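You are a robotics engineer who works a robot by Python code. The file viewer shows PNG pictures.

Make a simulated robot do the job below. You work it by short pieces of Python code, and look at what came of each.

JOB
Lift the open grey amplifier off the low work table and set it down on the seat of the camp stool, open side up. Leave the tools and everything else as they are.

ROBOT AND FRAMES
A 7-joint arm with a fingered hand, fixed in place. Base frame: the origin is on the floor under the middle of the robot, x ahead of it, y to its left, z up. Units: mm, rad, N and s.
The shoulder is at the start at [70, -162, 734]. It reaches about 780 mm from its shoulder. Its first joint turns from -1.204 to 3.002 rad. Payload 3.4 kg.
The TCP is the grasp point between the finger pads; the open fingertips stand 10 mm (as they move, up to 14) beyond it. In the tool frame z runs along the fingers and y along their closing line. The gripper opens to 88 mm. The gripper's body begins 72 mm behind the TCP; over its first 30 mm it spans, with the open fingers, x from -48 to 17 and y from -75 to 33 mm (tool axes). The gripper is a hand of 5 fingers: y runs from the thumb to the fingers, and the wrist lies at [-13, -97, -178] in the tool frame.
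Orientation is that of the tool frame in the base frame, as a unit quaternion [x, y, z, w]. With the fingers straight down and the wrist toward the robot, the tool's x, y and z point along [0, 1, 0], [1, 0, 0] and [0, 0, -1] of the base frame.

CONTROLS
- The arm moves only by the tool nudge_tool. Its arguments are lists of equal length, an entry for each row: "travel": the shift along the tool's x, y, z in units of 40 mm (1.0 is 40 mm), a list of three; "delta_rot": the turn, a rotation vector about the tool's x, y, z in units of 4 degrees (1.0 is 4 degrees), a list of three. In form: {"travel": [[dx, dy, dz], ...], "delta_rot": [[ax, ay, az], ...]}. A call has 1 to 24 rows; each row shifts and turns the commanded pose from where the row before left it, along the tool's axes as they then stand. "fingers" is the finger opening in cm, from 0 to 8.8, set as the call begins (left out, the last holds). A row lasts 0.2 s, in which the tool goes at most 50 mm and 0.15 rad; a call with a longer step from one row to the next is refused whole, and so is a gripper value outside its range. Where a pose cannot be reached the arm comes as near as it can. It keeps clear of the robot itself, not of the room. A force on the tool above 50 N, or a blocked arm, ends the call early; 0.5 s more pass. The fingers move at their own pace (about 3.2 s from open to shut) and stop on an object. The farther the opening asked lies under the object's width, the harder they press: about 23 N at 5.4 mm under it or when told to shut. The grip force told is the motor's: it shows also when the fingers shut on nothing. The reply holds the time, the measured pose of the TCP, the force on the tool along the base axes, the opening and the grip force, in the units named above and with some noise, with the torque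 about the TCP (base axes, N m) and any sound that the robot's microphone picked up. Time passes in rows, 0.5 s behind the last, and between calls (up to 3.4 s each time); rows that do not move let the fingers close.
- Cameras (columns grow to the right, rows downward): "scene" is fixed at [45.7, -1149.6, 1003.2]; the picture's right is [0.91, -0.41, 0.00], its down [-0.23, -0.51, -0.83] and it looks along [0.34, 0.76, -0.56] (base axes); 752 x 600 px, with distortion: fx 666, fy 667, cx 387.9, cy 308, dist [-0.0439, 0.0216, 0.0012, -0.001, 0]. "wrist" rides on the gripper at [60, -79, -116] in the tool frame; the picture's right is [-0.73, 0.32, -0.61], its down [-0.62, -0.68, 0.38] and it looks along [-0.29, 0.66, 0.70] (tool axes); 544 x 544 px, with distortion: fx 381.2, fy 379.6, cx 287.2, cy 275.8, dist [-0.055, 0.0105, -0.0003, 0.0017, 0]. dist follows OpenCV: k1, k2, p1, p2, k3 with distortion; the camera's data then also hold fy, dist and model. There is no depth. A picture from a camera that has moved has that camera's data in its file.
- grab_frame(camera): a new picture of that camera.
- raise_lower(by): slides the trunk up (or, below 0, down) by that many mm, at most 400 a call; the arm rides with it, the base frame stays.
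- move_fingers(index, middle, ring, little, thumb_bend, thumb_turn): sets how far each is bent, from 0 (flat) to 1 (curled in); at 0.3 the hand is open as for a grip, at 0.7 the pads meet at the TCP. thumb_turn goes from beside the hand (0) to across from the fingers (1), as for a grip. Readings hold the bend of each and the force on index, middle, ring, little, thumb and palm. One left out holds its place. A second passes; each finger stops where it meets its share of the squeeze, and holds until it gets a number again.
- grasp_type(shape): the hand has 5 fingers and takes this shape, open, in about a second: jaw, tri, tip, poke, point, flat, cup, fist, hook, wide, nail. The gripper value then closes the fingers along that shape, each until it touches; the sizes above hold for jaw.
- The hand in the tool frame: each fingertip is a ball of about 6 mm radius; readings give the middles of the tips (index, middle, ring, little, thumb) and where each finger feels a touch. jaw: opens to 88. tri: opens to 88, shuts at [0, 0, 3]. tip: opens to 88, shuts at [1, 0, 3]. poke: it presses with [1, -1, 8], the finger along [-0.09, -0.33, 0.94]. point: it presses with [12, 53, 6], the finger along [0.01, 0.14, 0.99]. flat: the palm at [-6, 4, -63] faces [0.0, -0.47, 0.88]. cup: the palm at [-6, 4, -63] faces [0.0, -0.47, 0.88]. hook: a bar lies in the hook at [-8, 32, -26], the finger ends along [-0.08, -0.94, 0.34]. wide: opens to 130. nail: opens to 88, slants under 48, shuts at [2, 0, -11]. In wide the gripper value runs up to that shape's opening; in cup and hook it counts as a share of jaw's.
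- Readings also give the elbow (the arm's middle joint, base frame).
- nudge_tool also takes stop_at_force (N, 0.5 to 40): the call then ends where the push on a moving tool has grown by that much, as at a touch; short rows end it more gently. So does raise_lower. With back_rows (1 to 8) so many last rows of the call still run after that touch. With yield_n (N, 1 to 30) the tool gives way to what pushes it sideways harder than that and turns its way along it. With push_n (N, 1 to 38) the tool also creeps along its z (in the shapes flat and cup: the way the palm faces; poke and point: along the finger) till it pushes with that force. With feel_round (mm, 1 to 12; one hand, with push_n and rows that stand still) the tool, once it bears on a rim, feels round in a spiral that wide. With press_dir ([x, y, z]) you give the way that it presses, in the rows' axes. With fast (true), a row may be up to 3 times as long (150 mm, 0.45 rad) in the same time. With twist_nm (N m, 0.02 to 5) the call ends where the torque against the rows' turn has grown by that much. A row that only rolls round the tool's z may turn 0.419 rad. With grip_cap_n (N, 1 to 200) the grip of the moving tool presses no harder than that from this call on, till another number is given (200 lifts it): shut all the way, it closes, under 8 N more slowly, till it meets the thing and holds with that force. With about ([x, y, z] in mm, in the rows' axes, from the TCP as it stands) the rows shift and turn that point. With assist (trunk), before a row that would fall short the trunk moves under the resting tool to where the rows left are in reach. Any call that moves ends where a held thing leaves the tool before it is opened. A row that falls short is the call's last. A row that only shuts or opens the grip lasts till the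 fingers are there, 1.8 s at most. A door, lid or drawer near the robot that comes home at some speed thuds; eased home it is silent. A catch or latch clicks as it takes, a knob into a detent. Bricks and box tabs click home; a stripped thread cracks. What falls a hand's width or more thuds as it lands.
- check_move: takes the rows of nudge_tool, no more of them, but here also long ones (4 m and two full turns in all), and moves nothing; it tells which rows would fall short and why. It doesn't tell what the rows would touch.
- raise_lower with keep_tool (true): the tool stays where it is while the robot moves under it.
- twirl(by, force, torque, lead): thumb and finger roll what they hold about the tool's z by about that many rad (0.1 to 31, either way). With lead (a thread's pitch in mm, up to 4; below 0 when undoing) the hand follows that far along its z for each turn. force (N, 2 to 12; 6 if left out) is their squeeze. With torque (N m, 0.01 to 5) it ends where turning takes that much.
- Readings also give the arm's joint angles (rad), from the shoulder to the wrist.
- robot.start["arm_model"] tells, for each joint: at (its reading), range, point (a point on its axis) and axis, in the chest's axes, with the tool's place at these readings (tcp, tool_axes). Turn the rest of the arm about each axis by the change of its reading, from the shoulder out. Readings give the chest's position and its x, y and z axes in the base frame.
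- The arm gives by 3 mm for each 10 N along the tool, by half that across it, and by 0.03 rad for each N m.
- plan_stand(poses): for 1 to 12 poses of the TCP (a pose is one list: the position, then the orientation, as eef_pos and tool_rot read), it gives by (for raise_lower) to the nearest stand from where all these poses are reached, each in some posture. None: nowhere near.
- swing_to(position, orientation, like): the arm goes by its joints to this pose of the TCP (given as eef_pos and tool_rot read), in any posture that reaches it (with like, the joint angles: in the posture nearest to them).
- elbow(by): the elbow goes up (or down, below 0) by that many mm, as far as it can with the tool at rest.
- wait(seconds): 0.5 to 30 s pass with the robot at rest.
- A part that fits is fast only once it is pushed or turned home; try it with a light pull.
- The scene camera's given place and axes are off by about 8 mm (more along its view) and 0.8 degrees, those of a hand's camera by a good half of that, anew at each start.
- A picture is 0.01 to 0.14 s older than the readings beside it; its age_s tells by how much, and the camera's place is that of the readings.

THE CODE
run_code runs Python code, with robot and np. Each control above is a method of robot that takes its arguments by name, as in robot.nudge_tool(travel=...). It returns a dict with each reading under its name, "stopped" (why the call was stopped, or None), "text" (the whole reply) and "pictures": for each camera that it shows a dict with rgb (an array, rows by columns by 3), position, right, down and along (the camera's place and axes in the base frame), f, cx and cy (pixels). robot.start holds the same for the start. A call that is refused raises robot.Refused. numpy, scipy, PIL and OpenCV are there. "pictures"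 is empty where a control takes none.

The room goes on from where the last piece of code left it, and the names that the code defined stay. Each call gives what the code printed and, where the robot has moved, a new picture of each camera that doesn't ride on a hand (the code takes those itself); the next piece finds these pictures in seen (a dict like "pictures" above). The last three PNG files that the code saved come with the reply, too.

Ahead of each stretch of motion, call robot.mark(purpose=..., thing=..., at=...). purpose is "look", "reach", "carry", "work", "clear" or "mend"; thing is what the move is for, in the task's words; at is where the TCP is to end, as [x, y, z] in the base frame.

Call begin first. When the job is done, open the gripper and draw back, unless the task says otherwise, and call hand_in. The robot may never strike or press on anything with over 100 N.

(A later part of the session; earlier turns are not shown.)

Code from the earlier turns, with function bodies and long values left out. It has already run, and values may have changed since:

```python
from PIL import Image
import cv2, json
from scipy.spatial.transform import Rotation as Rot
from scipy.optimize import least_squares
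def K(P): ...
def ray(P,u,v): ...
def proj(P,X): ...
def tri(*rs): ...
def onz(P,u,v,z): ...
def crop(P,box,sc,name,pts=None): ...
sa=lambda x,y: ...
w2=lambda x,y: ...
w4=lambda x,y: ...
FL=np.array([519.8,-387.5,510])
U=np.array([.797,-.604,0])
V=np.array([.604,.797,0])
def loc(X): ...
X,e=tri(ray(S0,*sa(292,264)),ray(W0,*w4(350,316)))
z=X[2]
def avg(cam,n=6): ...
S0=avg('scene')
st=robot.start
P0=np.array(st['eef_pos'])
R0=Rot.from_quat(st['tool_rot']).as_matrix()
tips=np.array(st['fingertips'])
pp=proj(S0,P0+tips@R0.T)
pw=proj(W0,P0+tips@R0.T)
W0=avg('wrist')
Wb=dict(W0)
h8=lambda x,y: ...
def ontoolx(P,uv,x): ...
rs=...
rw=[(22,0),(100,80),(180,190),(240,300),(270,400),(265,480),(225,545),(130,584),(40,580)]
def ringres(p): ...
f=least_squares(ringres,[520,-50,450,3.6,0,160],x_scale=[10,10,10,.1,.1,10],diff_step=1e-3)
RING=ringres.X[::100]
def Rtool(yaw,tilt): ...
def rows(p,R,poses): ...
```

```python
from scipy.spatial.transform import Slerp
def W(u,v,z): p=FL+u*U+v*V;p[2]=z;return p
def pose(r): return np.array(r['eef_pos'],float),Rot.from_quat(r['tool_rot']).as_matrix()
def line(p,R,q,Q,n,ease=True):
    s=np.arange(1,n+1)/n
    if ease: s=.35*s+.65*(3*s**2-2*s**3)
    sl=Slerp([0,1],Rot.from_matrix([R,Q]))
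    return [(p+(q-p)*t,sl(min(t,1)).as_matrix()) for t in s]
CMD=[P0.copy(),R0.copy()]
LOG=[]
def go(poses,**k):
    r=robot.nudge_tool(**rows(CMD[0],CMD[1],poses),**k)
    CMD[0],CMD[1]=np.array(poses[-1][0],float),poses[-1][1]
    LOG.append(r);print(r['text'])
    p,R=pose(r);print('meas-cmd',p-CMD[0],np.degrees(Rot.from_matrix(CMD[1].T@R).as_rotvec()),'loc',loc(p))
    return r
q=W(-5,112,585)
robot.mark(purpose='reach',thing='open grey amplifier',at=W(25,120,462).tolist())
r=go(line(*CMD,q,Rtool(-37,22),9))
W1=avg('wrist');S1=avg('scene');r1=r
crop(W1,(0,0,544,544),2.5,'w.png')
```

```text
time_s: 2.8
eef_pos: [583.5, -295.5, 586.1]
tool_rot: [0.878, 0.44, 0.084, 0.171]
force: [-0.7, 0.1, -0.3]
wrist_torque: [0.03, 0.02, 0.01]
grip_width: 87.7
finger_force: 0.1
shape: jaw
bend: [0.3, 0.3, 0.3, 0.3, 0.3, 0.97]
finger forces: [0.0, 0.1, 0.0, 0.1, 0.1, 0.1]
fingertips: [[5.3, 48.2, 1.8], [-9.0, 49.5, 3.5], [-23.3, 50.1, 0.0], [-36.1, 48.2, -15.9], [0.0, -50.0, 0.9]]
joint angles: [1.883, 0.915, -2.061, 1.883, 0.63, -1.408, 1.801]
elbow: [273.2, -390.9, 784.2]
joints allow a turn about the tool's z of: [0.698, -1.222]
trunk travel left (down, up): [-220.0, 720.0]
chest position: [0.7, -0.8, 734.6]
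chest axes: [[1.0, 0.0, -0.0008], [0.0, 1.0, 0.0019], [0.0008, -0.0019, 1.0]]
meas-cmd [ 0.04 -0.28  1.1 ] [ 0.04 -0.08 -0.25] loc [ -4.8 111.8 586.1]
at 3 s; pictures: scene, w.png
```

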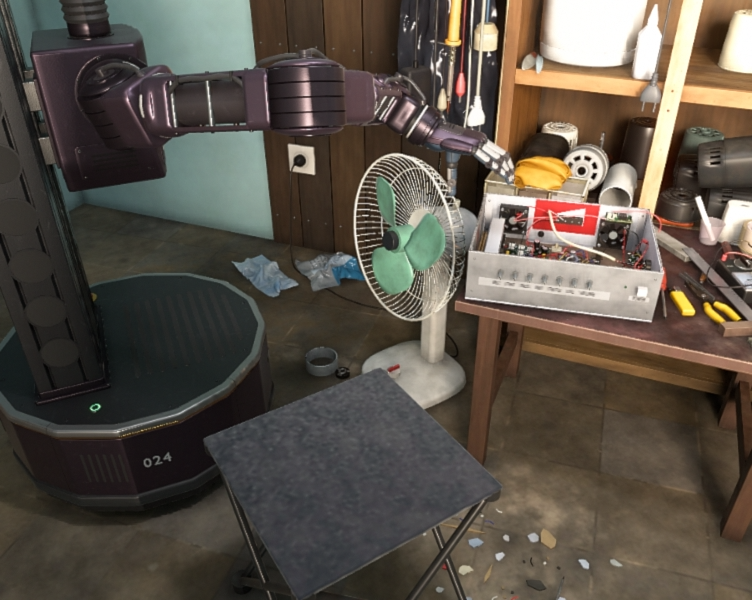

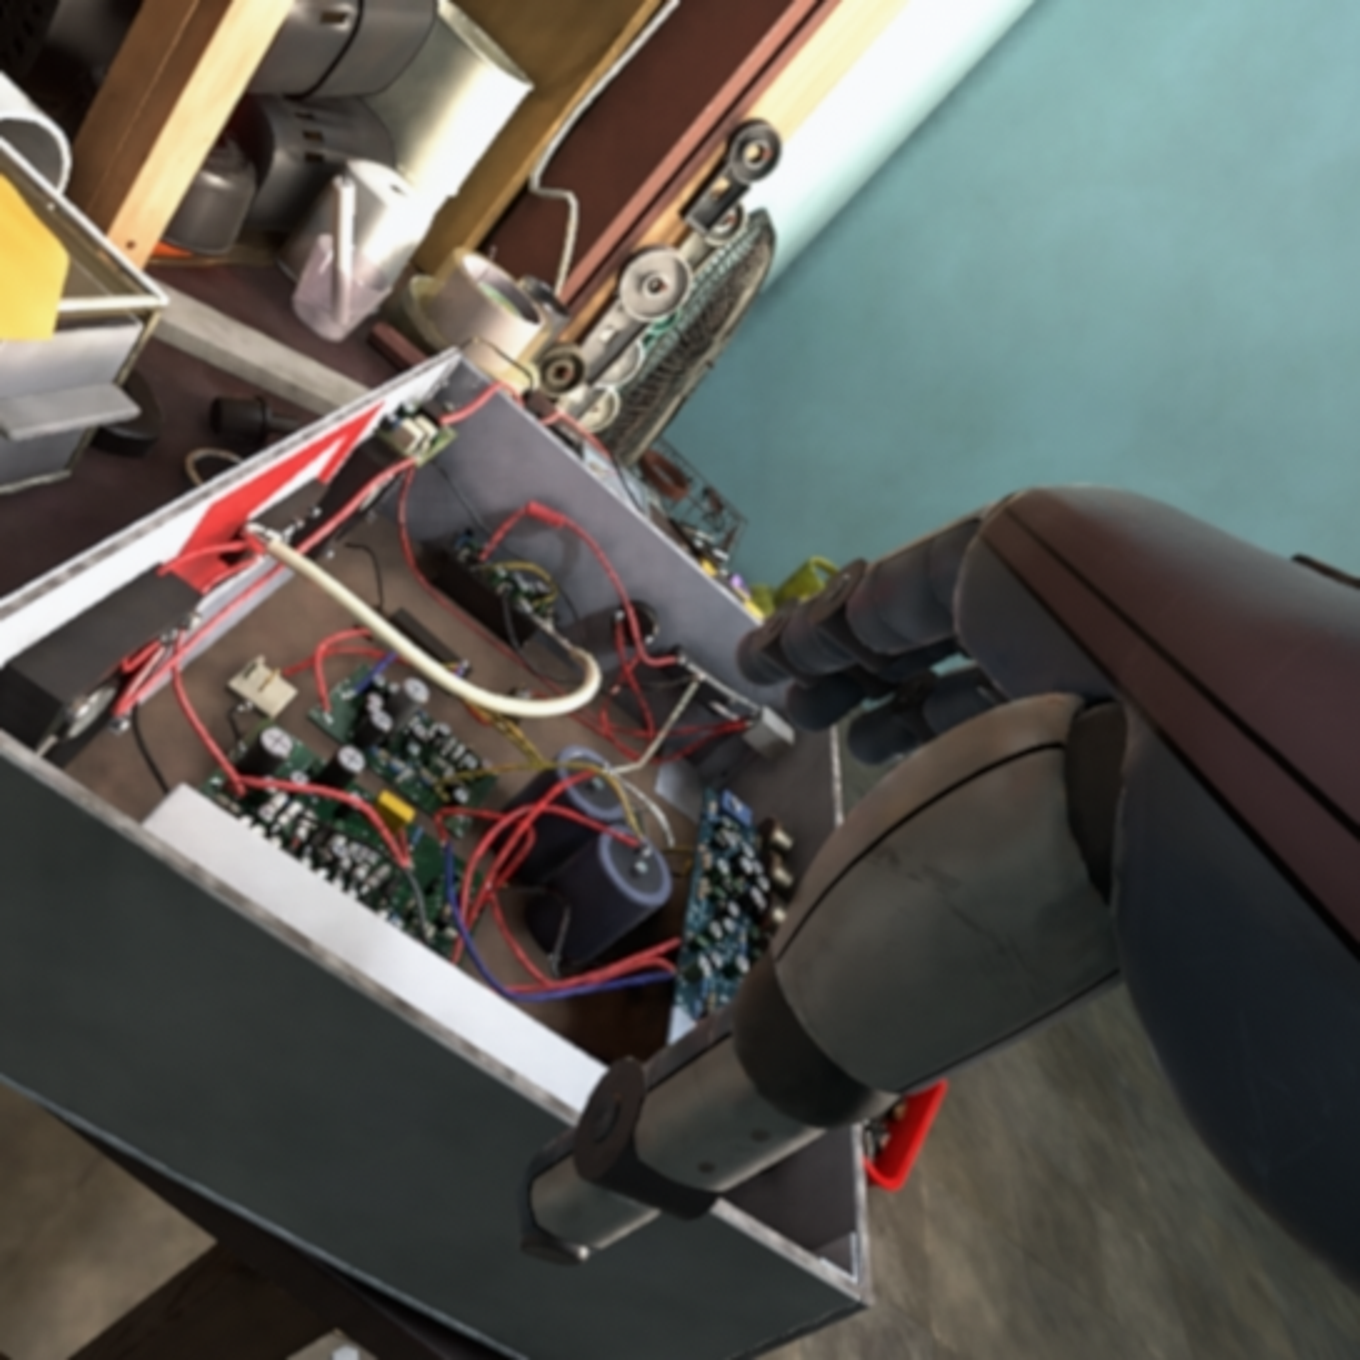

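```python
def mosaic(items,name,half=12,sc=14,cols=4,gam=.7):
    tiles=[]
    for P,(u,v) in items:
        M=np.array([[sc,0,half*sc-u*sc],[0,sc,half*sc-v*sc]],float)
        a=cv2.warpAffine((255*(P['rgb']/255.)**gam).astype(np.uint8),M,(2*half*sc,2*half*sc),flags=cv2.INTER_CUBIC)
        cv2.drawMarker(a,(half*sc,half*sc),(0,255,0),cv2.MARKER_CROSS,14,1);a[:2]=0;a[:,:2]=0
        tiles.append(a)
    while len(tiles)%cols: tiles.append(tiles[0]*0)
    Image.fromarray(np.vstack([np.hstack(tiles[i:i+cols]) for i in range(0,len(tiles),cols)])).save(name)
w25=lambda x,y:(x/2.5-.5,y/2.5-.5)
s10=lambda x,y:(455+x/10-.5,180+y/10-.5)
items=[(W1,w25(870,1302)),(W1,w25(457,345)),(W1,w25(183,783)),(W0,w4(605,1072)),
(W0,w4(190,76)),(W0,w4(902,170)),(W0,w4(350,316)),(W0,w4(562,825)),
(W0,w4(373,1152)),(W0,w4(47,305)),(S0,s10(138,708)),(S0,s10(300,135)),
(S0,sa(942,222)),(S0,sa(1005,510)),(S0,s10(502,385)),(S0,sa(112,625))]
mosaic(items,'m.png')
p1,R1=pose(r1)
crop(S1,(420,110,540,230),9,'h.png',proj(S1,p1+tips@R1.T))
```

```text
at 3 s; pictures: m.png, h.png
```

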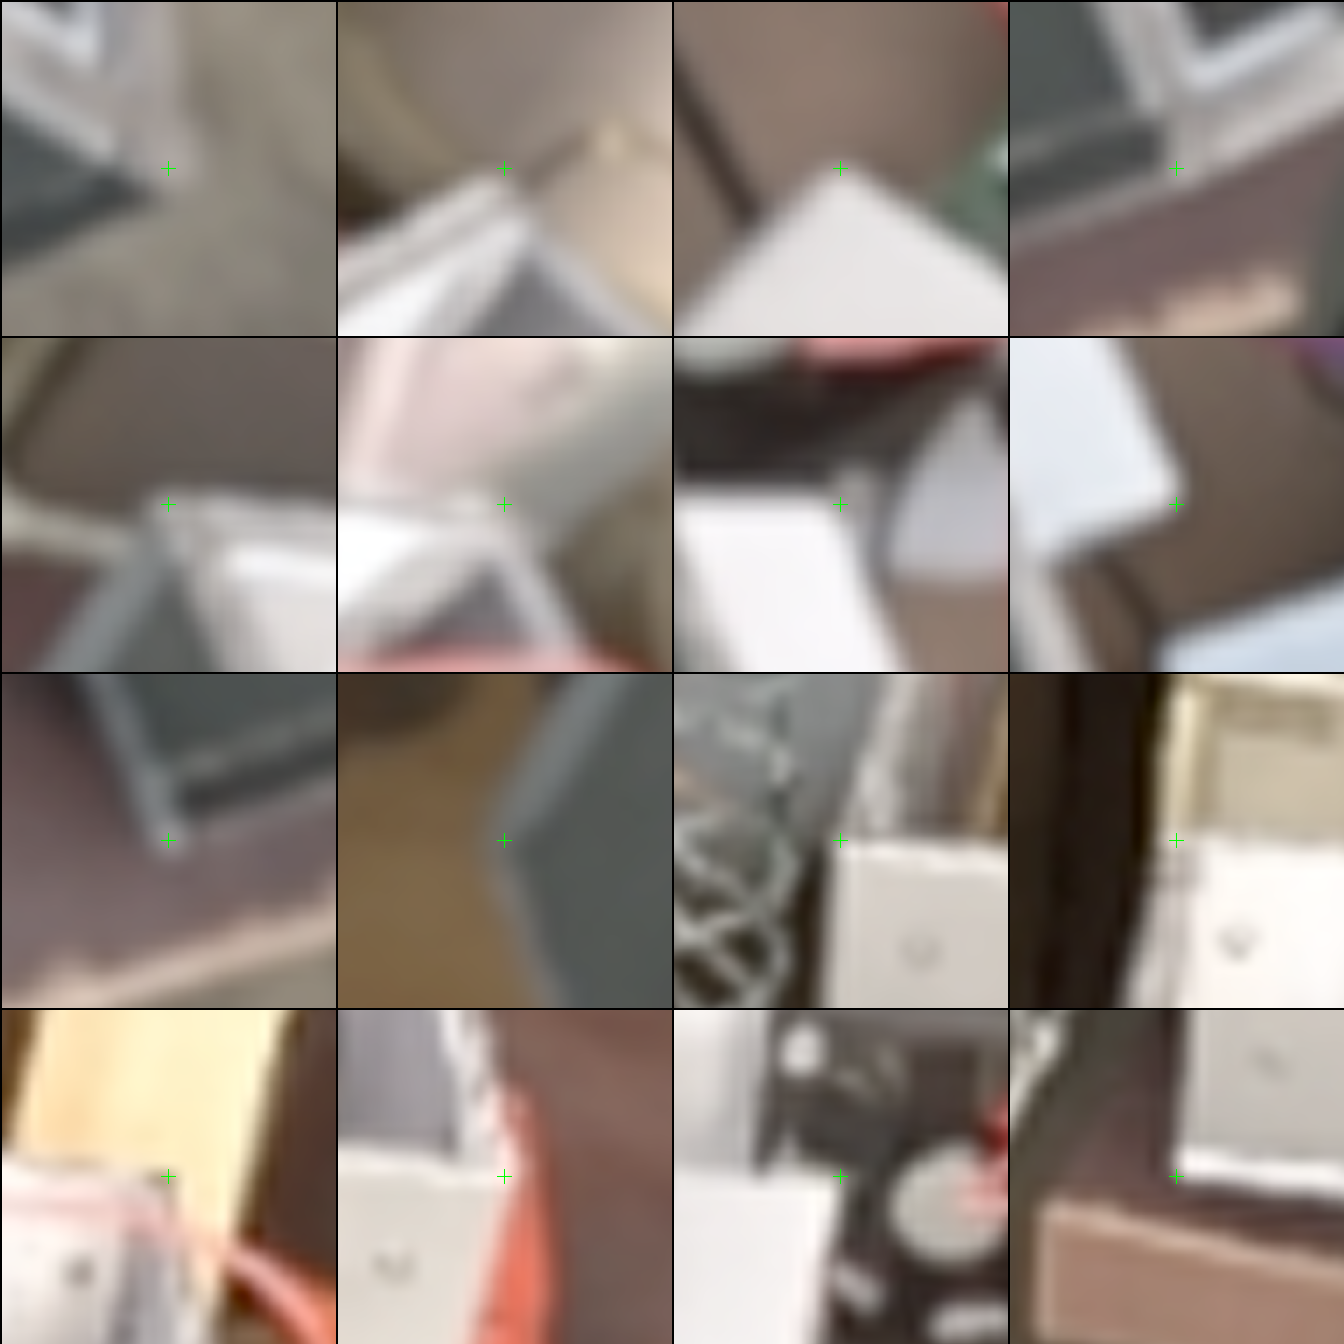

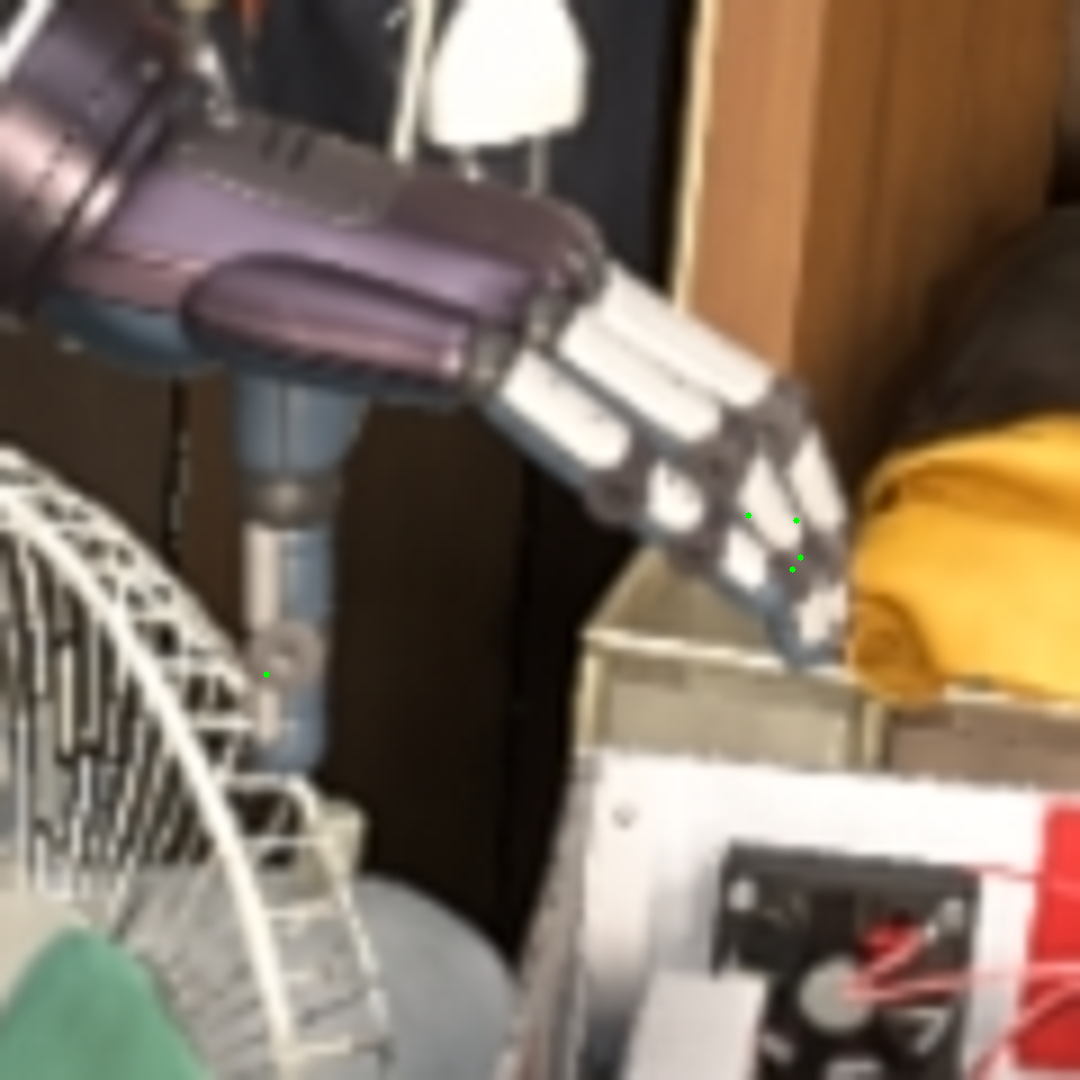

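```python
def adj(P,e):
    Q=dict(P);M=np.stack([P['right'],P['down'],P['along']],1)
    Q['position']=P['position']+M@e[:3];M=M@Rot.from_rotvec(np.radians(e[3:])).as_matrix()
    Q['right'],Q['down'],Q['along']=M.T;return Q
off=[(.3,1),(0,0),(0,-.3),(0,0),(-1,-.5),(0,-.5),(-.3,-1),(.7,-.3),(0,1),(-1,0),(-.3,0),(0,0),(0,.7),(.3,-1),(0,-.3),(0,.5)]
it=[np.array(p)+o for (P,p),o in zip(items,off)]
s9=lambda x,y:(420+x/9-.5,110+y/9-.5)
w3=lambda x,y:(190+x/3-.5,170+y/3-.5)
s4=lambda x,y:(190+x/4-.5,350+y/4-.5)
deb=[((1097,1077),(443,863)),((951,1085),(346,966)),((932,1139),(361,1038)),((1067,1075),(424,878)),((1000,1113),(396,960))]
sift=cv2.SIFT_create(contrastThreshold=.02)
def matches(A,B):
    ka,da=sift.detectAndCompute(cv2.cvtColor(A['rgb'],cv2.COLOR_RGB2GRAY),None);kb,db=sift.detectAndCompute(cv2.cvtColor(B['rgb'],cv2.COLOR_RGB2GRAY),None)
    out=[]
    for m,n in cv2.BFMatcher().knnMatch(da,db,k=2):
        if m.distance<.7*n.distance:
            a,b=np.array(ka[m.queryIdx].pt)-.25,np.array(kb[m.trainIdx].pt)-.25
            if np.linalg.norm(a-b)<5: continue
            X,e=tri(ray(A,*a),ray(B,*b))
            if e[0]<4 and (X-A['position'])@A['along']>150: out.append((a,b))
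    return out
MM=matches(W0,W1);print(len(MM))
def unpack(x):
    S=adj(S0,x[:6]);A=adj(W0,x[6:12]);B=adj(W1,x[6:12]+x[12:18])
    x0,y0,zt,yaw,L,D,H,hu,hv0,hv1,hz=x[18:29]
    u=np.array([np.cos(np.radians(yaw)),np.sin(np.radians(yaw)),0]);v=np.array([-u[1],u[0],0])
    return S,A,B,(lambda a,b,z:np.array([x0,y0,zt+z])+a*u+b*v)
def res(x):
    S,A,B,Bx=unpack(x);L,D,H,hu,hv0,hv1,hz=x[22:29]
    r=[x[:3]/[6,6,10],x[3:6]/.55,x[6:9]/3,x[9:12]/.3,x[12:15]/.7,x[15:18]/.12]
    obs=[(B,Bx(0,0,0)),(B,Bx(L,D,0)),(B,Bx(hu,hv1,hz)),(A,Bx(0,0,0)),(A,Bx(0,D,0)),(A,Bx(L,D,0)),(A,Bx(hu,hv1,hz)),(A,Bx(hu,hv0,hz)),(A,Bx(0,0,-H)),(A,Bx(0,D,-H)),(S,Bx(0,0,0)),(S,Bx(0,D,0)),(S,Bx(L,D,0)),(S,Bx(L,0,0)),(S,Bx(hu,hv1,hz)),(S,Bx(0,0,-H))]
    for (P,X),p in zip(obs,it): r.append((proj(P,X)[0]-p)/.7)
    r.append((proj(S,Bx(L,0,-H))[0]-sa(952,730))/.8)
    for i,p in enumerate([(778,822),(818,855),(862,865),(888,810),(325,905)]): r.append((proj(S,P0+R0@tips[i])[0]-h8(*p))/1.5)
    for i,p in [(4,(288,737)),(2,(812,632))]: r.append((proj(S,p1+R1@tips[i])[0]-s9(*p))/1.2)
    for i,p in [(0,(345,287)),(1,(404,342)),(2,(479,385)),(4,(110,945))]: r.append((proj(A,P0+R0@tips[i])[0]-w3(*p))/3)
    for a,b in deb: r.append((onz(S,*w2(*a),1)-onz(A,*w2(*b),1))[:2]/2.5)
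    for a,b in MM:
        (o1,d1),(o2,d2)=ray(A,*a),ray(B,*b);n=np.cross(o2-o1,d1);r.append([380*d2@n/np.linalg.norm(n)/.8])
    return np.concatenate(r)
x0=np.r_[np.zeros(18),520,-387,510,-37,285,220,87,42,50,180,-27]
f=least_squares(res,x0,loss='soft_l1');X=f.x
print(X[:6],X[6:12],X[12:18]);print(X[18:]);print(np.sqrt(np.diag(np.linalg.inv(f.jac.T@f.jac)))[18:]);print(f.fun)
S,A,B,Bx=unpack(X)
for z in (330,340,350,360):
    c=np.array([onz(S,*s4(*p),z) for p in [(52,355),(762,68),(1250,547),(432,998)]]);print(z,c[:,:2].ravel(),c.mean(0),[round(np.linalg.norm(c[i]-c[i-1])) for i in range(4)])
for zz in (0,10,20): print('feet',onz(S,*s4(205,925),zz),onz(A,*w2(122,1065),zz))
```

```text
12
[  1.2    2.02 -14.62   0.53  -0.26  -0.29] [ 0.25 -3.03  0.41  0.09 -0.14  0.35] [-0.47  0.8  -0.28 -0.08 -0.05 -0.21]
[ 517.89 -384.06  520.31  -36.76  287.78  226.83   86.81   40.64   50.77
  183.9   -26.42]
[0.9  1.05 0.92 0.28 1.46 1.34 1.1  1.48 0.85 1.31 1.43]
[ 0.2   0.34 -1.46  0.97 -0.46 -0.53  0.08 -1.01  0.14  0.31 -0.47  1.17
 -0.68  1.15 -0.4  -0.65 -0.42 -1.75  0.05  0.6  -0.86  0.57  0.15 -0.71
  1.37  0.19  0.65  0.2   0.32  0.74 -0.84  0.73  0.24 -0.1  -1.18 -0.74
 -1.57 -0.13  1.    0.16  0.2  -0.77  0.13 -1.2   0.49  1.12 -1.44  0.41
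  0.94 -1.25 -0.47 -0.37  0.2   0.13  0.21  0.18 -0.23  0.1  -0.1   0.13
 -0.31  0.31 -0.33  0.1  -0.92  0.46  0.08 -0.27  0.02 -0.39  0.1  -0.43
  0.17 -1.07  0.56 -0.44 -0.03  0.3   0.39  0.63  0.05 -0.04  0.02 -0.17
 -7.21 -6.69 -0.72  0.59  0.74 -2.99  0.03  0.63  0.63  0.72  0.06  0.42]
330 [  75.82 -422.31  373.78 -371.68  422.59 -669.92  125.78 -719.28] [ 249.49 -545.8   330.  ] [301, 302, 302, 301]
340 [  75.31 -433.19  368.89 -383.31  416.98 -677.17  124.54 -725.8 ] [ 246.43 -554.87  340.  ] [297, 298, 298, 296]
350 [  74.81 -444.08  364.   -394.94  411.37 -684.41  123.3  -732.31] [ 243.37 -563.94  350.  ] [292, 293, 293, 292]
360 [  74.3  -454.96  359.11 -406.57  405.76 -691.65  122.06 -738.83] [ 240.31 -573.    360.  ] [288, 289, 289, 288]
feet [  87.93 -433.      0.  ] [ 360.35 -399.37    0.  ]
feet [  87.47 -440.23   10.  ] [ 360.53 -397.37   10.  ]
feet [  87.01 -447.45   20.  ] [ 360.71 -395.36   20.  ]
at 3 s; pictures: none, as the robot has not moved
```

```python
FL=np.array([517.9,-384.1,520.3]);YAW=-36.8
U=np.array([np.cos(np.radians(YAW)),np.sin(np.radians(YAW)),0]);V=np.array([-U[1],U[0],0])
Rg=Rtool(YAW,32)
pre=W(15,123,515);G=W(28,123,470)
print(robot.check_move(**rows(*CMD,[(pre,Rg),(G,Rg),(G+[0,0,60],Rg)]))['text'])
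robot.mark(purpose='reach',thing='open grey amplifier',at=G.tolist())
r=go(line(*CMD,pre,Rg,6))
W2=avg('wrist');S2=avg('scene');r2=r
p2,R2=pose(r2)
L,D,H,hu,hv0,hv1,hz=X[22:29]
pts=[Bx(0,v,0) for v in np.linspace(0,D,12)]+[Bx(0,v,-H) for v in np.linspace(0,D,12)]+[Bx(L,D,0),Bx(L,0,0),Bx(hu,hv1,hz)]
crop(W2,(0,0,544,544),2,'w.png',proj(adj(W2,X[6:12]),pts))
crop(S2,(380,110,560,320),5,'h.png',proj(S,p2+tips@R2.T))
```

```text
every row is in reach
fingertips at the last pose, as now bent (base frame): [[650.0, -324.0, 554.0], [643.0, -336.0, 554.0], [633.0, -346.0, 557.0], [617.0, -350.0, 569.0], [579.0, -277.0, 503.0]]
time_s: 4.3
eef_pos: [602.4, -294.2, 515.4]
tool_rot: [0.86, 0.43, 0.122, 0.245]
force: [-0.3, 0.8, -0.1]
wrist_torque: [0.0, 0.01, 0.03]
grip_width: 87.7
finger_force: 0.0
shape: jaw
bend: [0.3, 0.3, 0.3, 0.3, 0.3, 0.97]
finger forces: [0.0, 0.0, 0.0, 0.1, 0.1, 0.0]
fingertips: [[5.3, 48.2, 1.8], [-9.0, 49.5, 3.5], [-23.3, 50.1, 0.0], [-36.1, 48.2, -15.9], [0.0, -50.0, 0.9]]
joint angles: [1.735, 0.785, -2.231, 1.794, 0.337, -1.414, 2.108]
elbow: [303.1, -363.8, 752.0]
joints allow a turn about the tool's z of: [0.175, -1.222]
trunk travel left (down, up): [-220.0, 720.0]
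chest position: [0.8, -0.8, 734.4]
chest axes: [[1.0, 0.0, -0.001], [0.0, 1.0, 0.0019], [0.001, -0.0019, 1.0]]
meas-cmd [-1.19  0.4   0.4 ] [ 0.22 -0.09  0.05] loc [ 13.81 122.6  515.4 ]
at 4 s; pictures: scene, w.png, h.png
```

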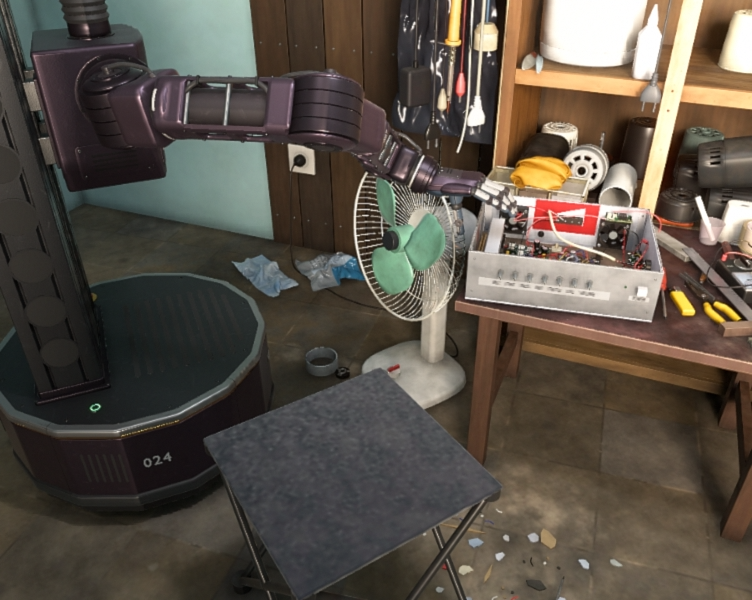

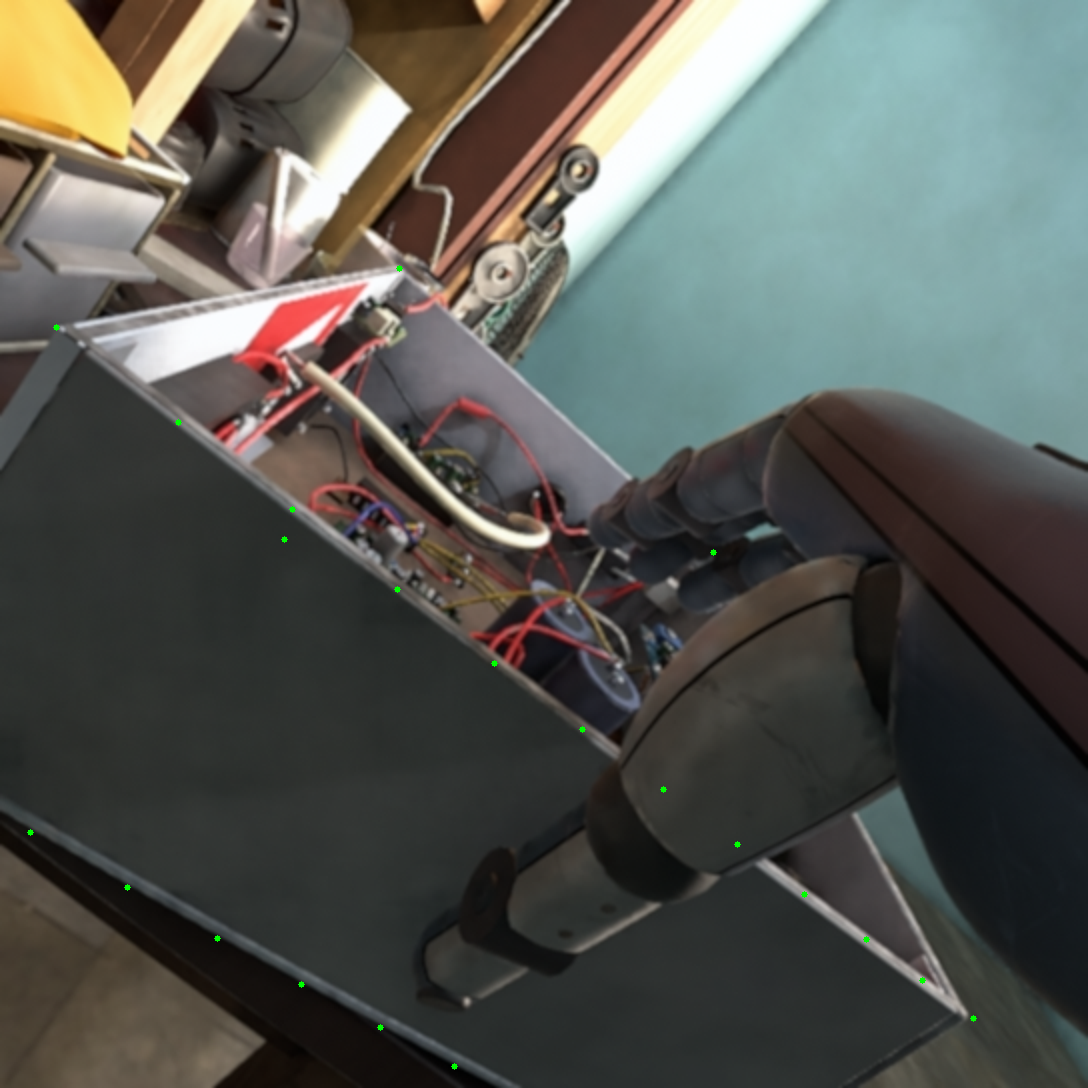

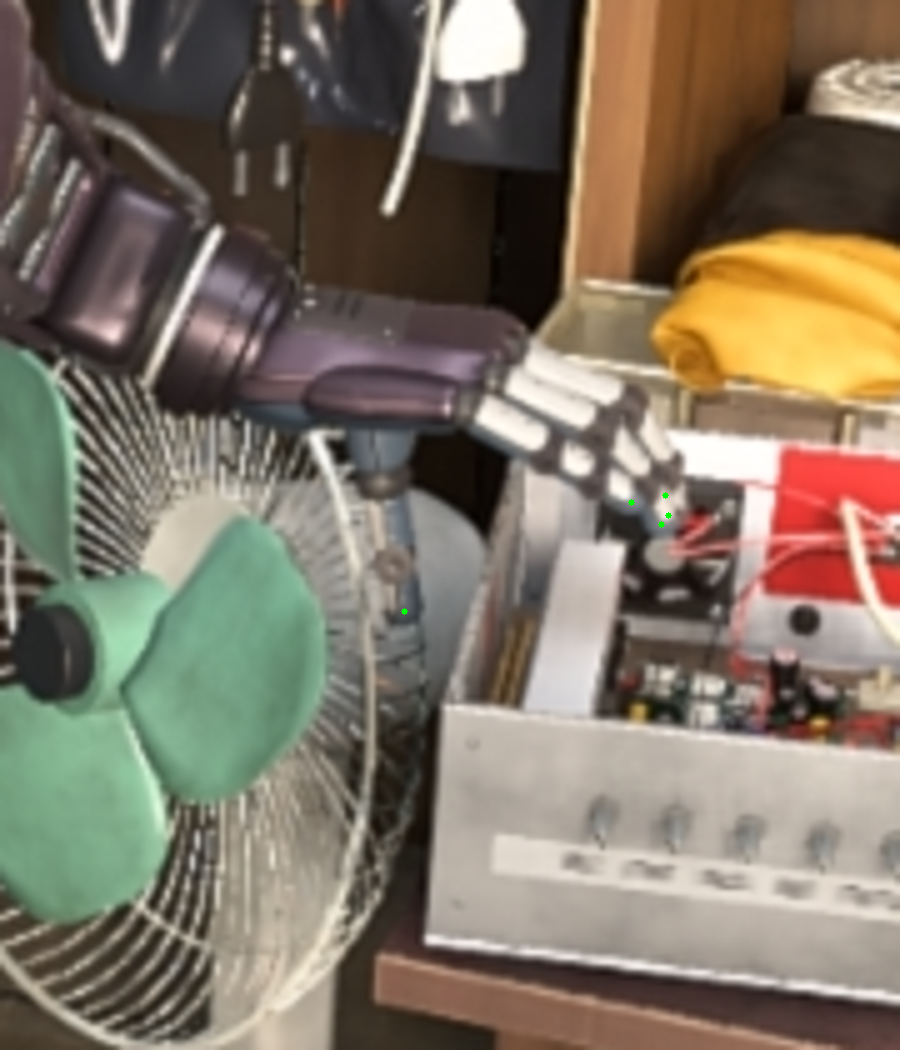

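```python
G=W(29,123,470)
robot.mark(purpose='reach',thing='open grey amplifier',at=G.tolist())
r=go(line(*CMD,G,Rg,10,ease=False),stop_at_force=4)
print(r['stopped'])
W3=avg('wrist',3);S3=avg('scene',3);r3=r
p3,R3=pose(r3)
crop(W3,(0,0,544,544),2,'w.png',proj(adj(W3,X[6:12]),pts))
crop(S3,(380,130,560,320),5,'h.png',proj(S,p3+tips@R3.T))
```

```text
time_s: 7.1
eef_pos: [613.7, -302.0, 470.8]
tool_rot: [0.86, 0.431, 0.123, 0.244]
force: [-1.3, -0.4, -0.9]
wrist_torque: [0.02, 0.01, 0.0]
grip_width: 87.7
finger_force: 0.0
shape: jaw
bend: [0.3, 0.3, 0.3, 0.3, 0.3, 0.97]
finger forces: [0.0, 0.0, 0.0, 0.0, 0.0, 0.0]
fingertips: [[5.3, 48.2, 1.8], [-9.0, 49.5, 3.5], [-23.3, 50.1, 0.0], [-36.1, 48.2, -15.9], [0.0, -50.0, 0.9]]
joint angles: [1.618, 0.738, -2.244, 1.655, 0.271, -1.337, 2.176]
elbow: [311.8, -351.2, 727.8]
joints allow a turn about the tool's z of: [1.222, -1.396]
trunk travel left (down, up): [-220.0, 720.0]
chest position: [0.8, -0.7, 735.2]
chest axes: [[1.0, 0.0, -0.0009], [0.0, 1.0, 0.0018], [0.0009, -0.0018, 1.0]]
meas-cmd [-1.1   0.98  0.8 ] [ 0.29  0.09 -0.01] loc [ 27.53 123.13 470.8 ]
None
at 7 s; pictures: scene, w.png, h.png
```

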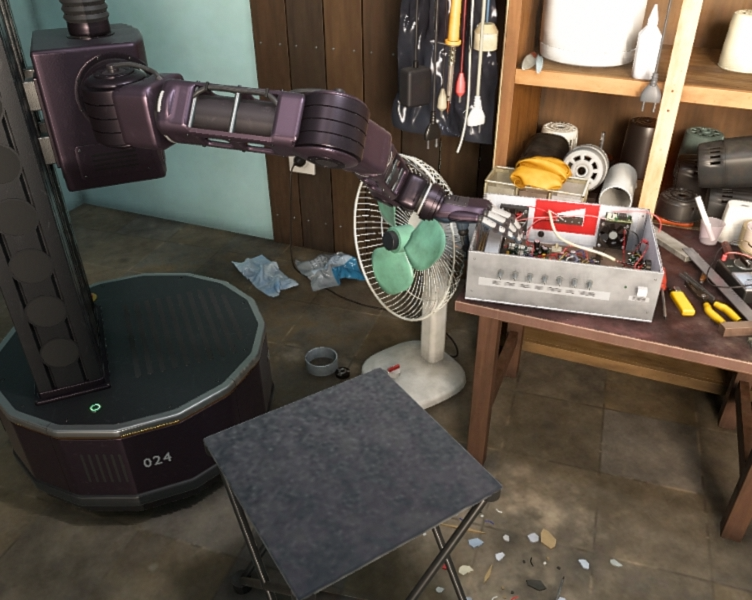

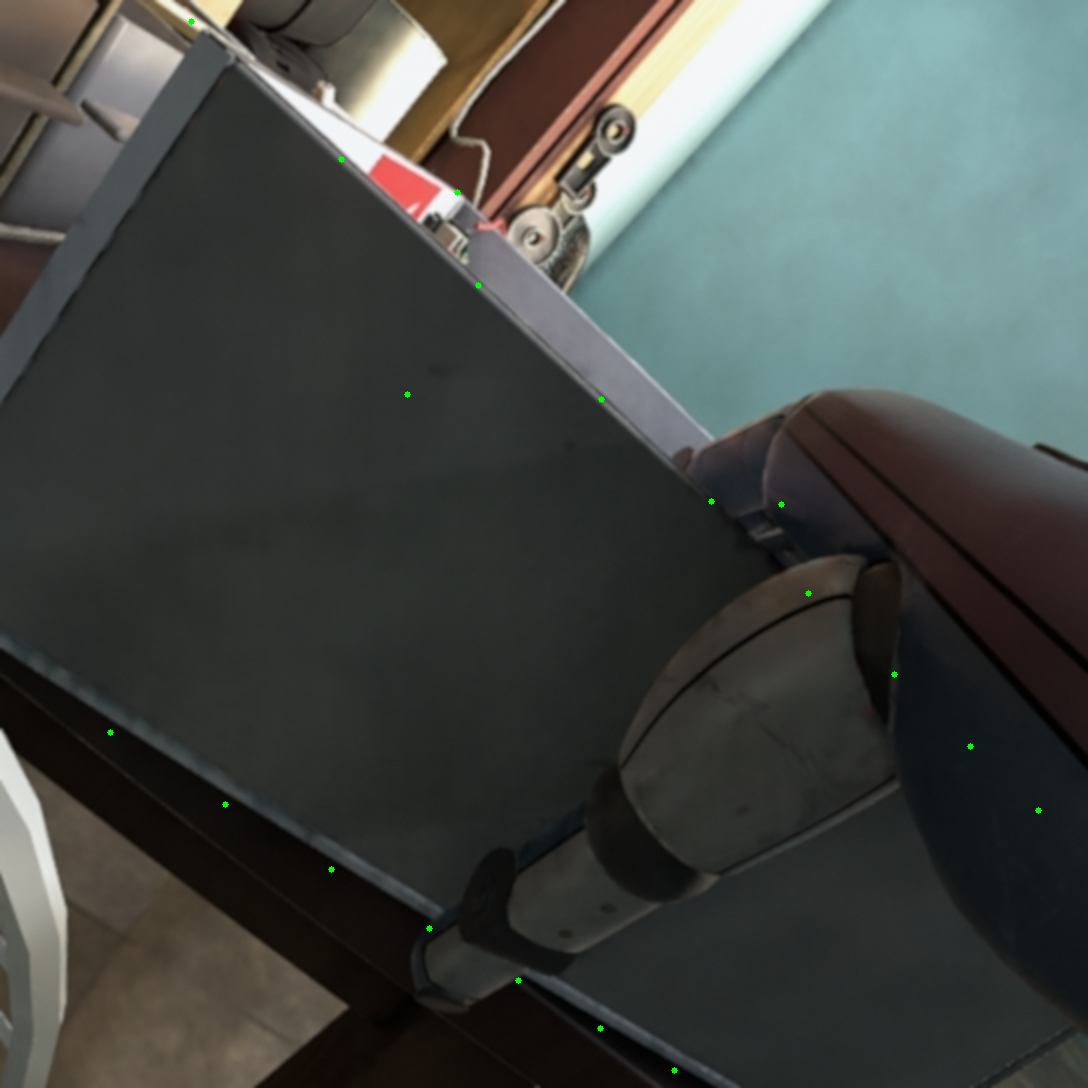

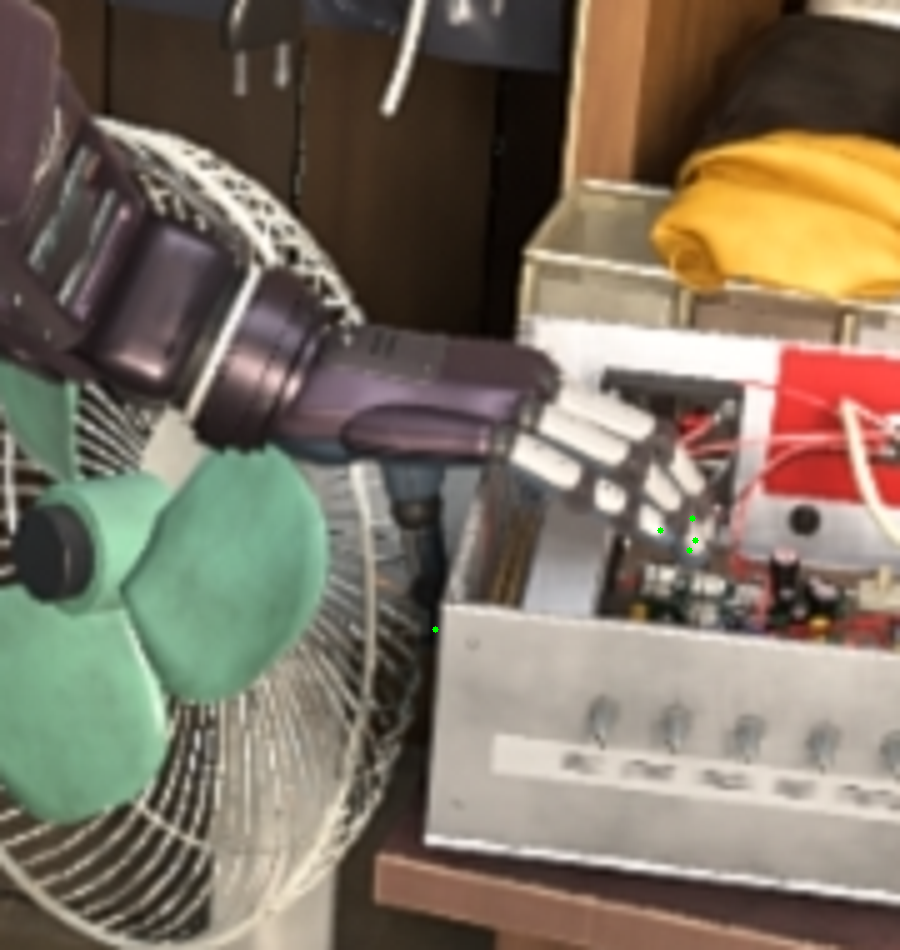

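```python
robot.mark(purpose='reach',thing='open grey amplifier',at=G.tolist())
r=robot.move_fingers(index=.9,middle=.9,ring=.9,little=.9,thumb_bend=.7)
print(r['text'])
def look(r,box=(380,130,700,350),sc=4):
    Wn=avg('wrist',2);Sn=avg('scene',2);p,R=pose(r);t=p+np.array(r['fingertips'])@R.T
    print('tips loc',np.array([loc(x) for x in t]))
    crop(Wn,(0,0,544,544),2,'w.png',proj(adj(W3,X[6:12]),pts))
    crop(Sn,box,sc,'h.png')
    return Wn,Sn
W4,S4=look(r)
```

```text
time_s: 8.4
eef_pos: [614.5, -305.1, 472.3]
tool_rot: [0.859, 0.435, 0.121, 0.24]
force: [1.6, -1.0, 4.0]
mean force: [0.38, -0.2, 1.3]
wrist_torque: [0.3, 0.42, 0.32]
grip_width: 46.7
finger_force: 18.7
shape: fingers
bend: [0.51, 0.56, 0.56, 0.52, 0.36, 0.98]
finger forces: [6.5, 3.1, 8.1, 3.9, 16.6, 0.1]
fingertips: [[6.8, 23.6, 6.4], [-9.5, 21.4, 5.2], [-25.4, 20.6, 1.6], [-37.7, 26.9, -9.2], [3.1, -37.4, 4.0]]
touch: [[7.5, 23.8, -8.8], [-9.1, 16.5, 2.7], [-25.8, 17.7, -0.5], [-38.2, 23.0, -8.8], [3.0, -33.7, 6.2]]
joint angles: [1.628, 0.749, -2.244, 1.656, 0.276, -1.318, 2.161]
elbow: [311.9, -355.2, 731.5]
trunk travel left (down, up): [-220.0, 720.0]
chest position: [0.6, -0.8, 735.2]
chest axes: [[1.0, -0.0001, -0.0006], [0.0001, 1.0, 0.0019], [0.0006, -0.0019, 1.0]]
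tips loc [[ 53.47 128.13 479.04]
 [ 51.11 111.81 478.94]
 [ 48.7   95.89 481.62]
 [ 48.6   83.6  494.14]
 [  0.08 123.94 449.5 ]]
at 8 s; pictures: scene, w.png, h.png
```

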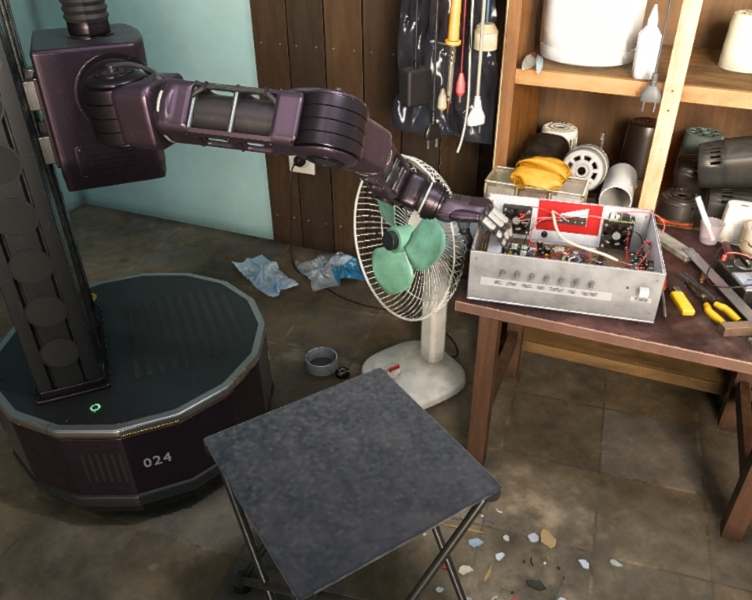

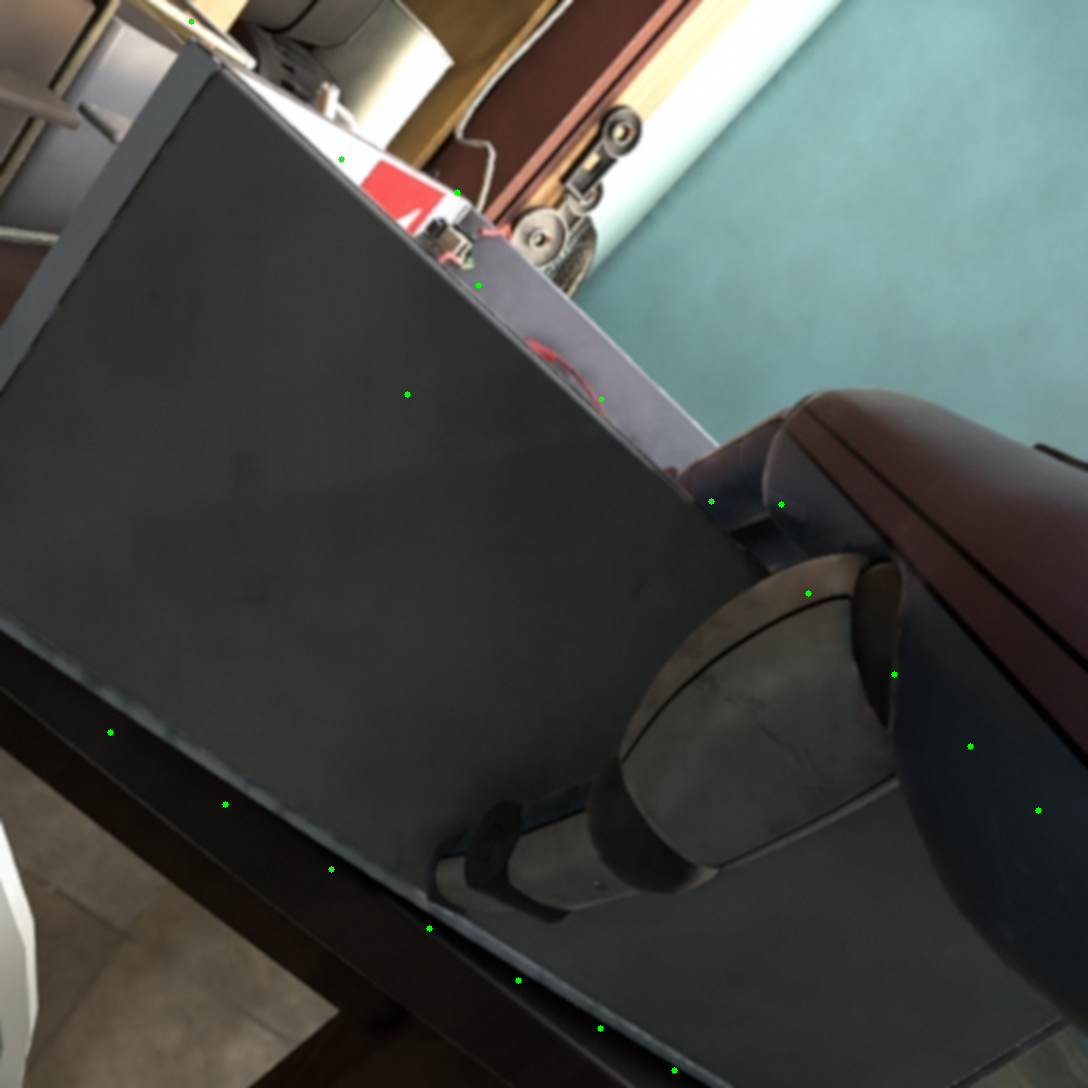

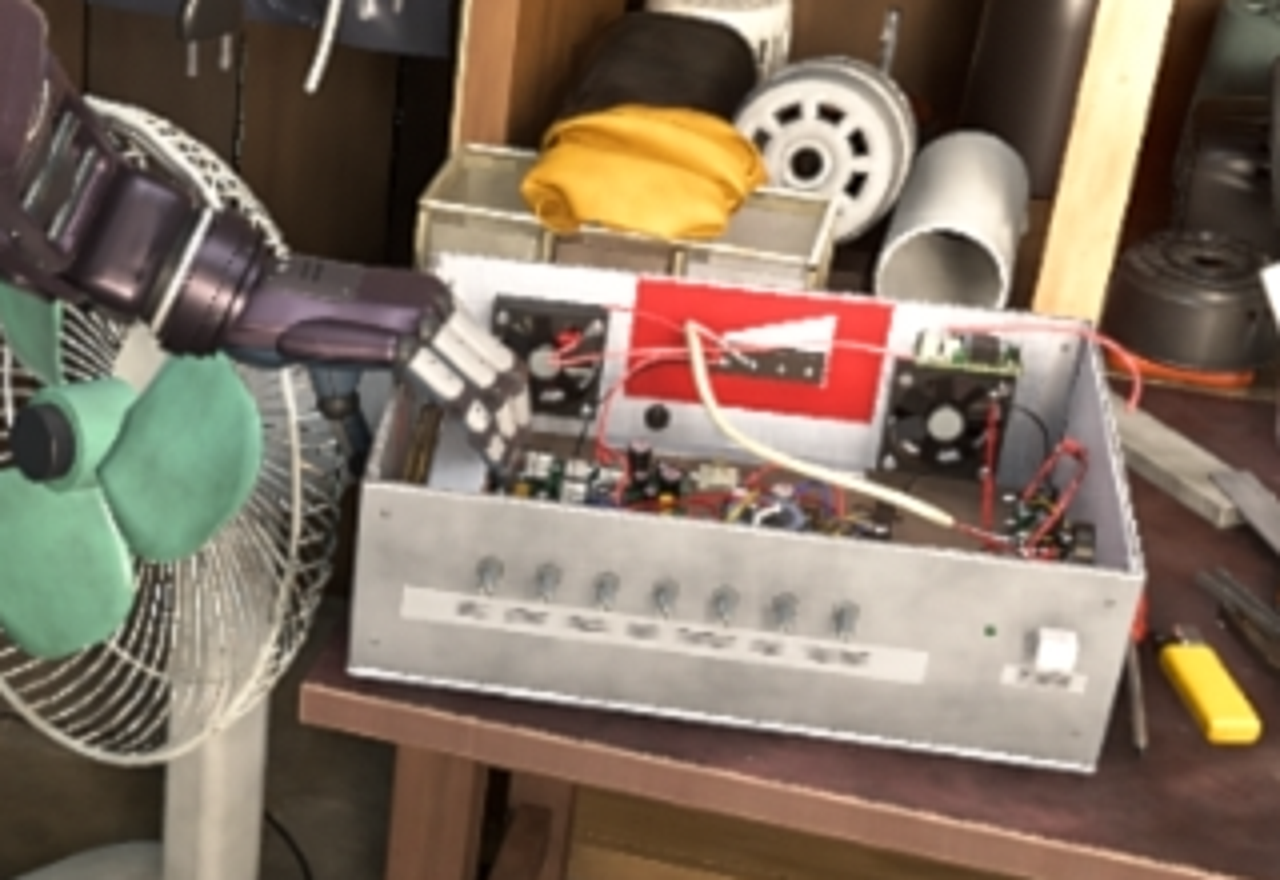

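```python
robot.mark(purpose='carry',thing='open grey amplifier',at=W(27,123,520).tolist())
q=W(28,123,488);Q=Rtool(YAW,37)
ps=line(*CMD,q,Q,7)
r=go(ps+[ps[-1]]*2)
W5,S5=look(r)
```

```text
time_s: 10.7
eef_pos: [613.4, -304.1, 488.3]
tool_rot: [0.848, 0.427, 0.143, 0.281]
force: [0.2, 0.4, -9.9]
mean force: [0.28, 0.37, -9.65]
wrist_torque: [0.43, 0.44, 0.18]
grip_width: 48.4
finger_force: 19.5
shape: fingers
bend: [0.56, 0.57, 0.58, 0.58, 0.34, 0.97]
finger forces: [8.1, 2.5, 8.8, 0.0, 19.4, 0.1]
fingertips: [[9.5, 20.8, 5.1], [-10.2, 16.4, 8.8], [-23.9, 18.6, 2.1], [-35.7, 21.5, -9.1], [3.1, -43.6, 3.1]]
touch: [[8.9, 18.6, 0.2], [-10.0, 14.7, 3.1], [-24.4, 17.1, -0.8], -, [4.0, -41.3, 4.4]]
joint angles: [1.669, 0.721, -2.32, 1.698, 0.223, -1.41, 2.244]
elbow: [315.3, -350.7, 742.6]
joints allow a turn about the tool's z of: [0.175, -1.396]
trunk travel left (down, up): [-220.0, 720.0]
chest position: [0.8, -2.0, 736.2]
chest axes: [[1.0, 0.0, -0.0026], [0.0, 1.0, 0.0027], [0.0026, -0.0027, 1.0]]
meas-cmd [-0.6  -1.72  0.3 ] [ 0.26  0.3  -0.15] loc [ 28.55 121.27 488.3 ]
tips loc [[ 48.22 130.85 496.68]
 [ 47.01 111.16 491.03]
 [ 44.84  97.43 497.68]
 [ 40.52  85.58 508.36]
 [ -4.55 124.26 459.74]]
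at 11 s; pictures: scene, w.png, h.png
```

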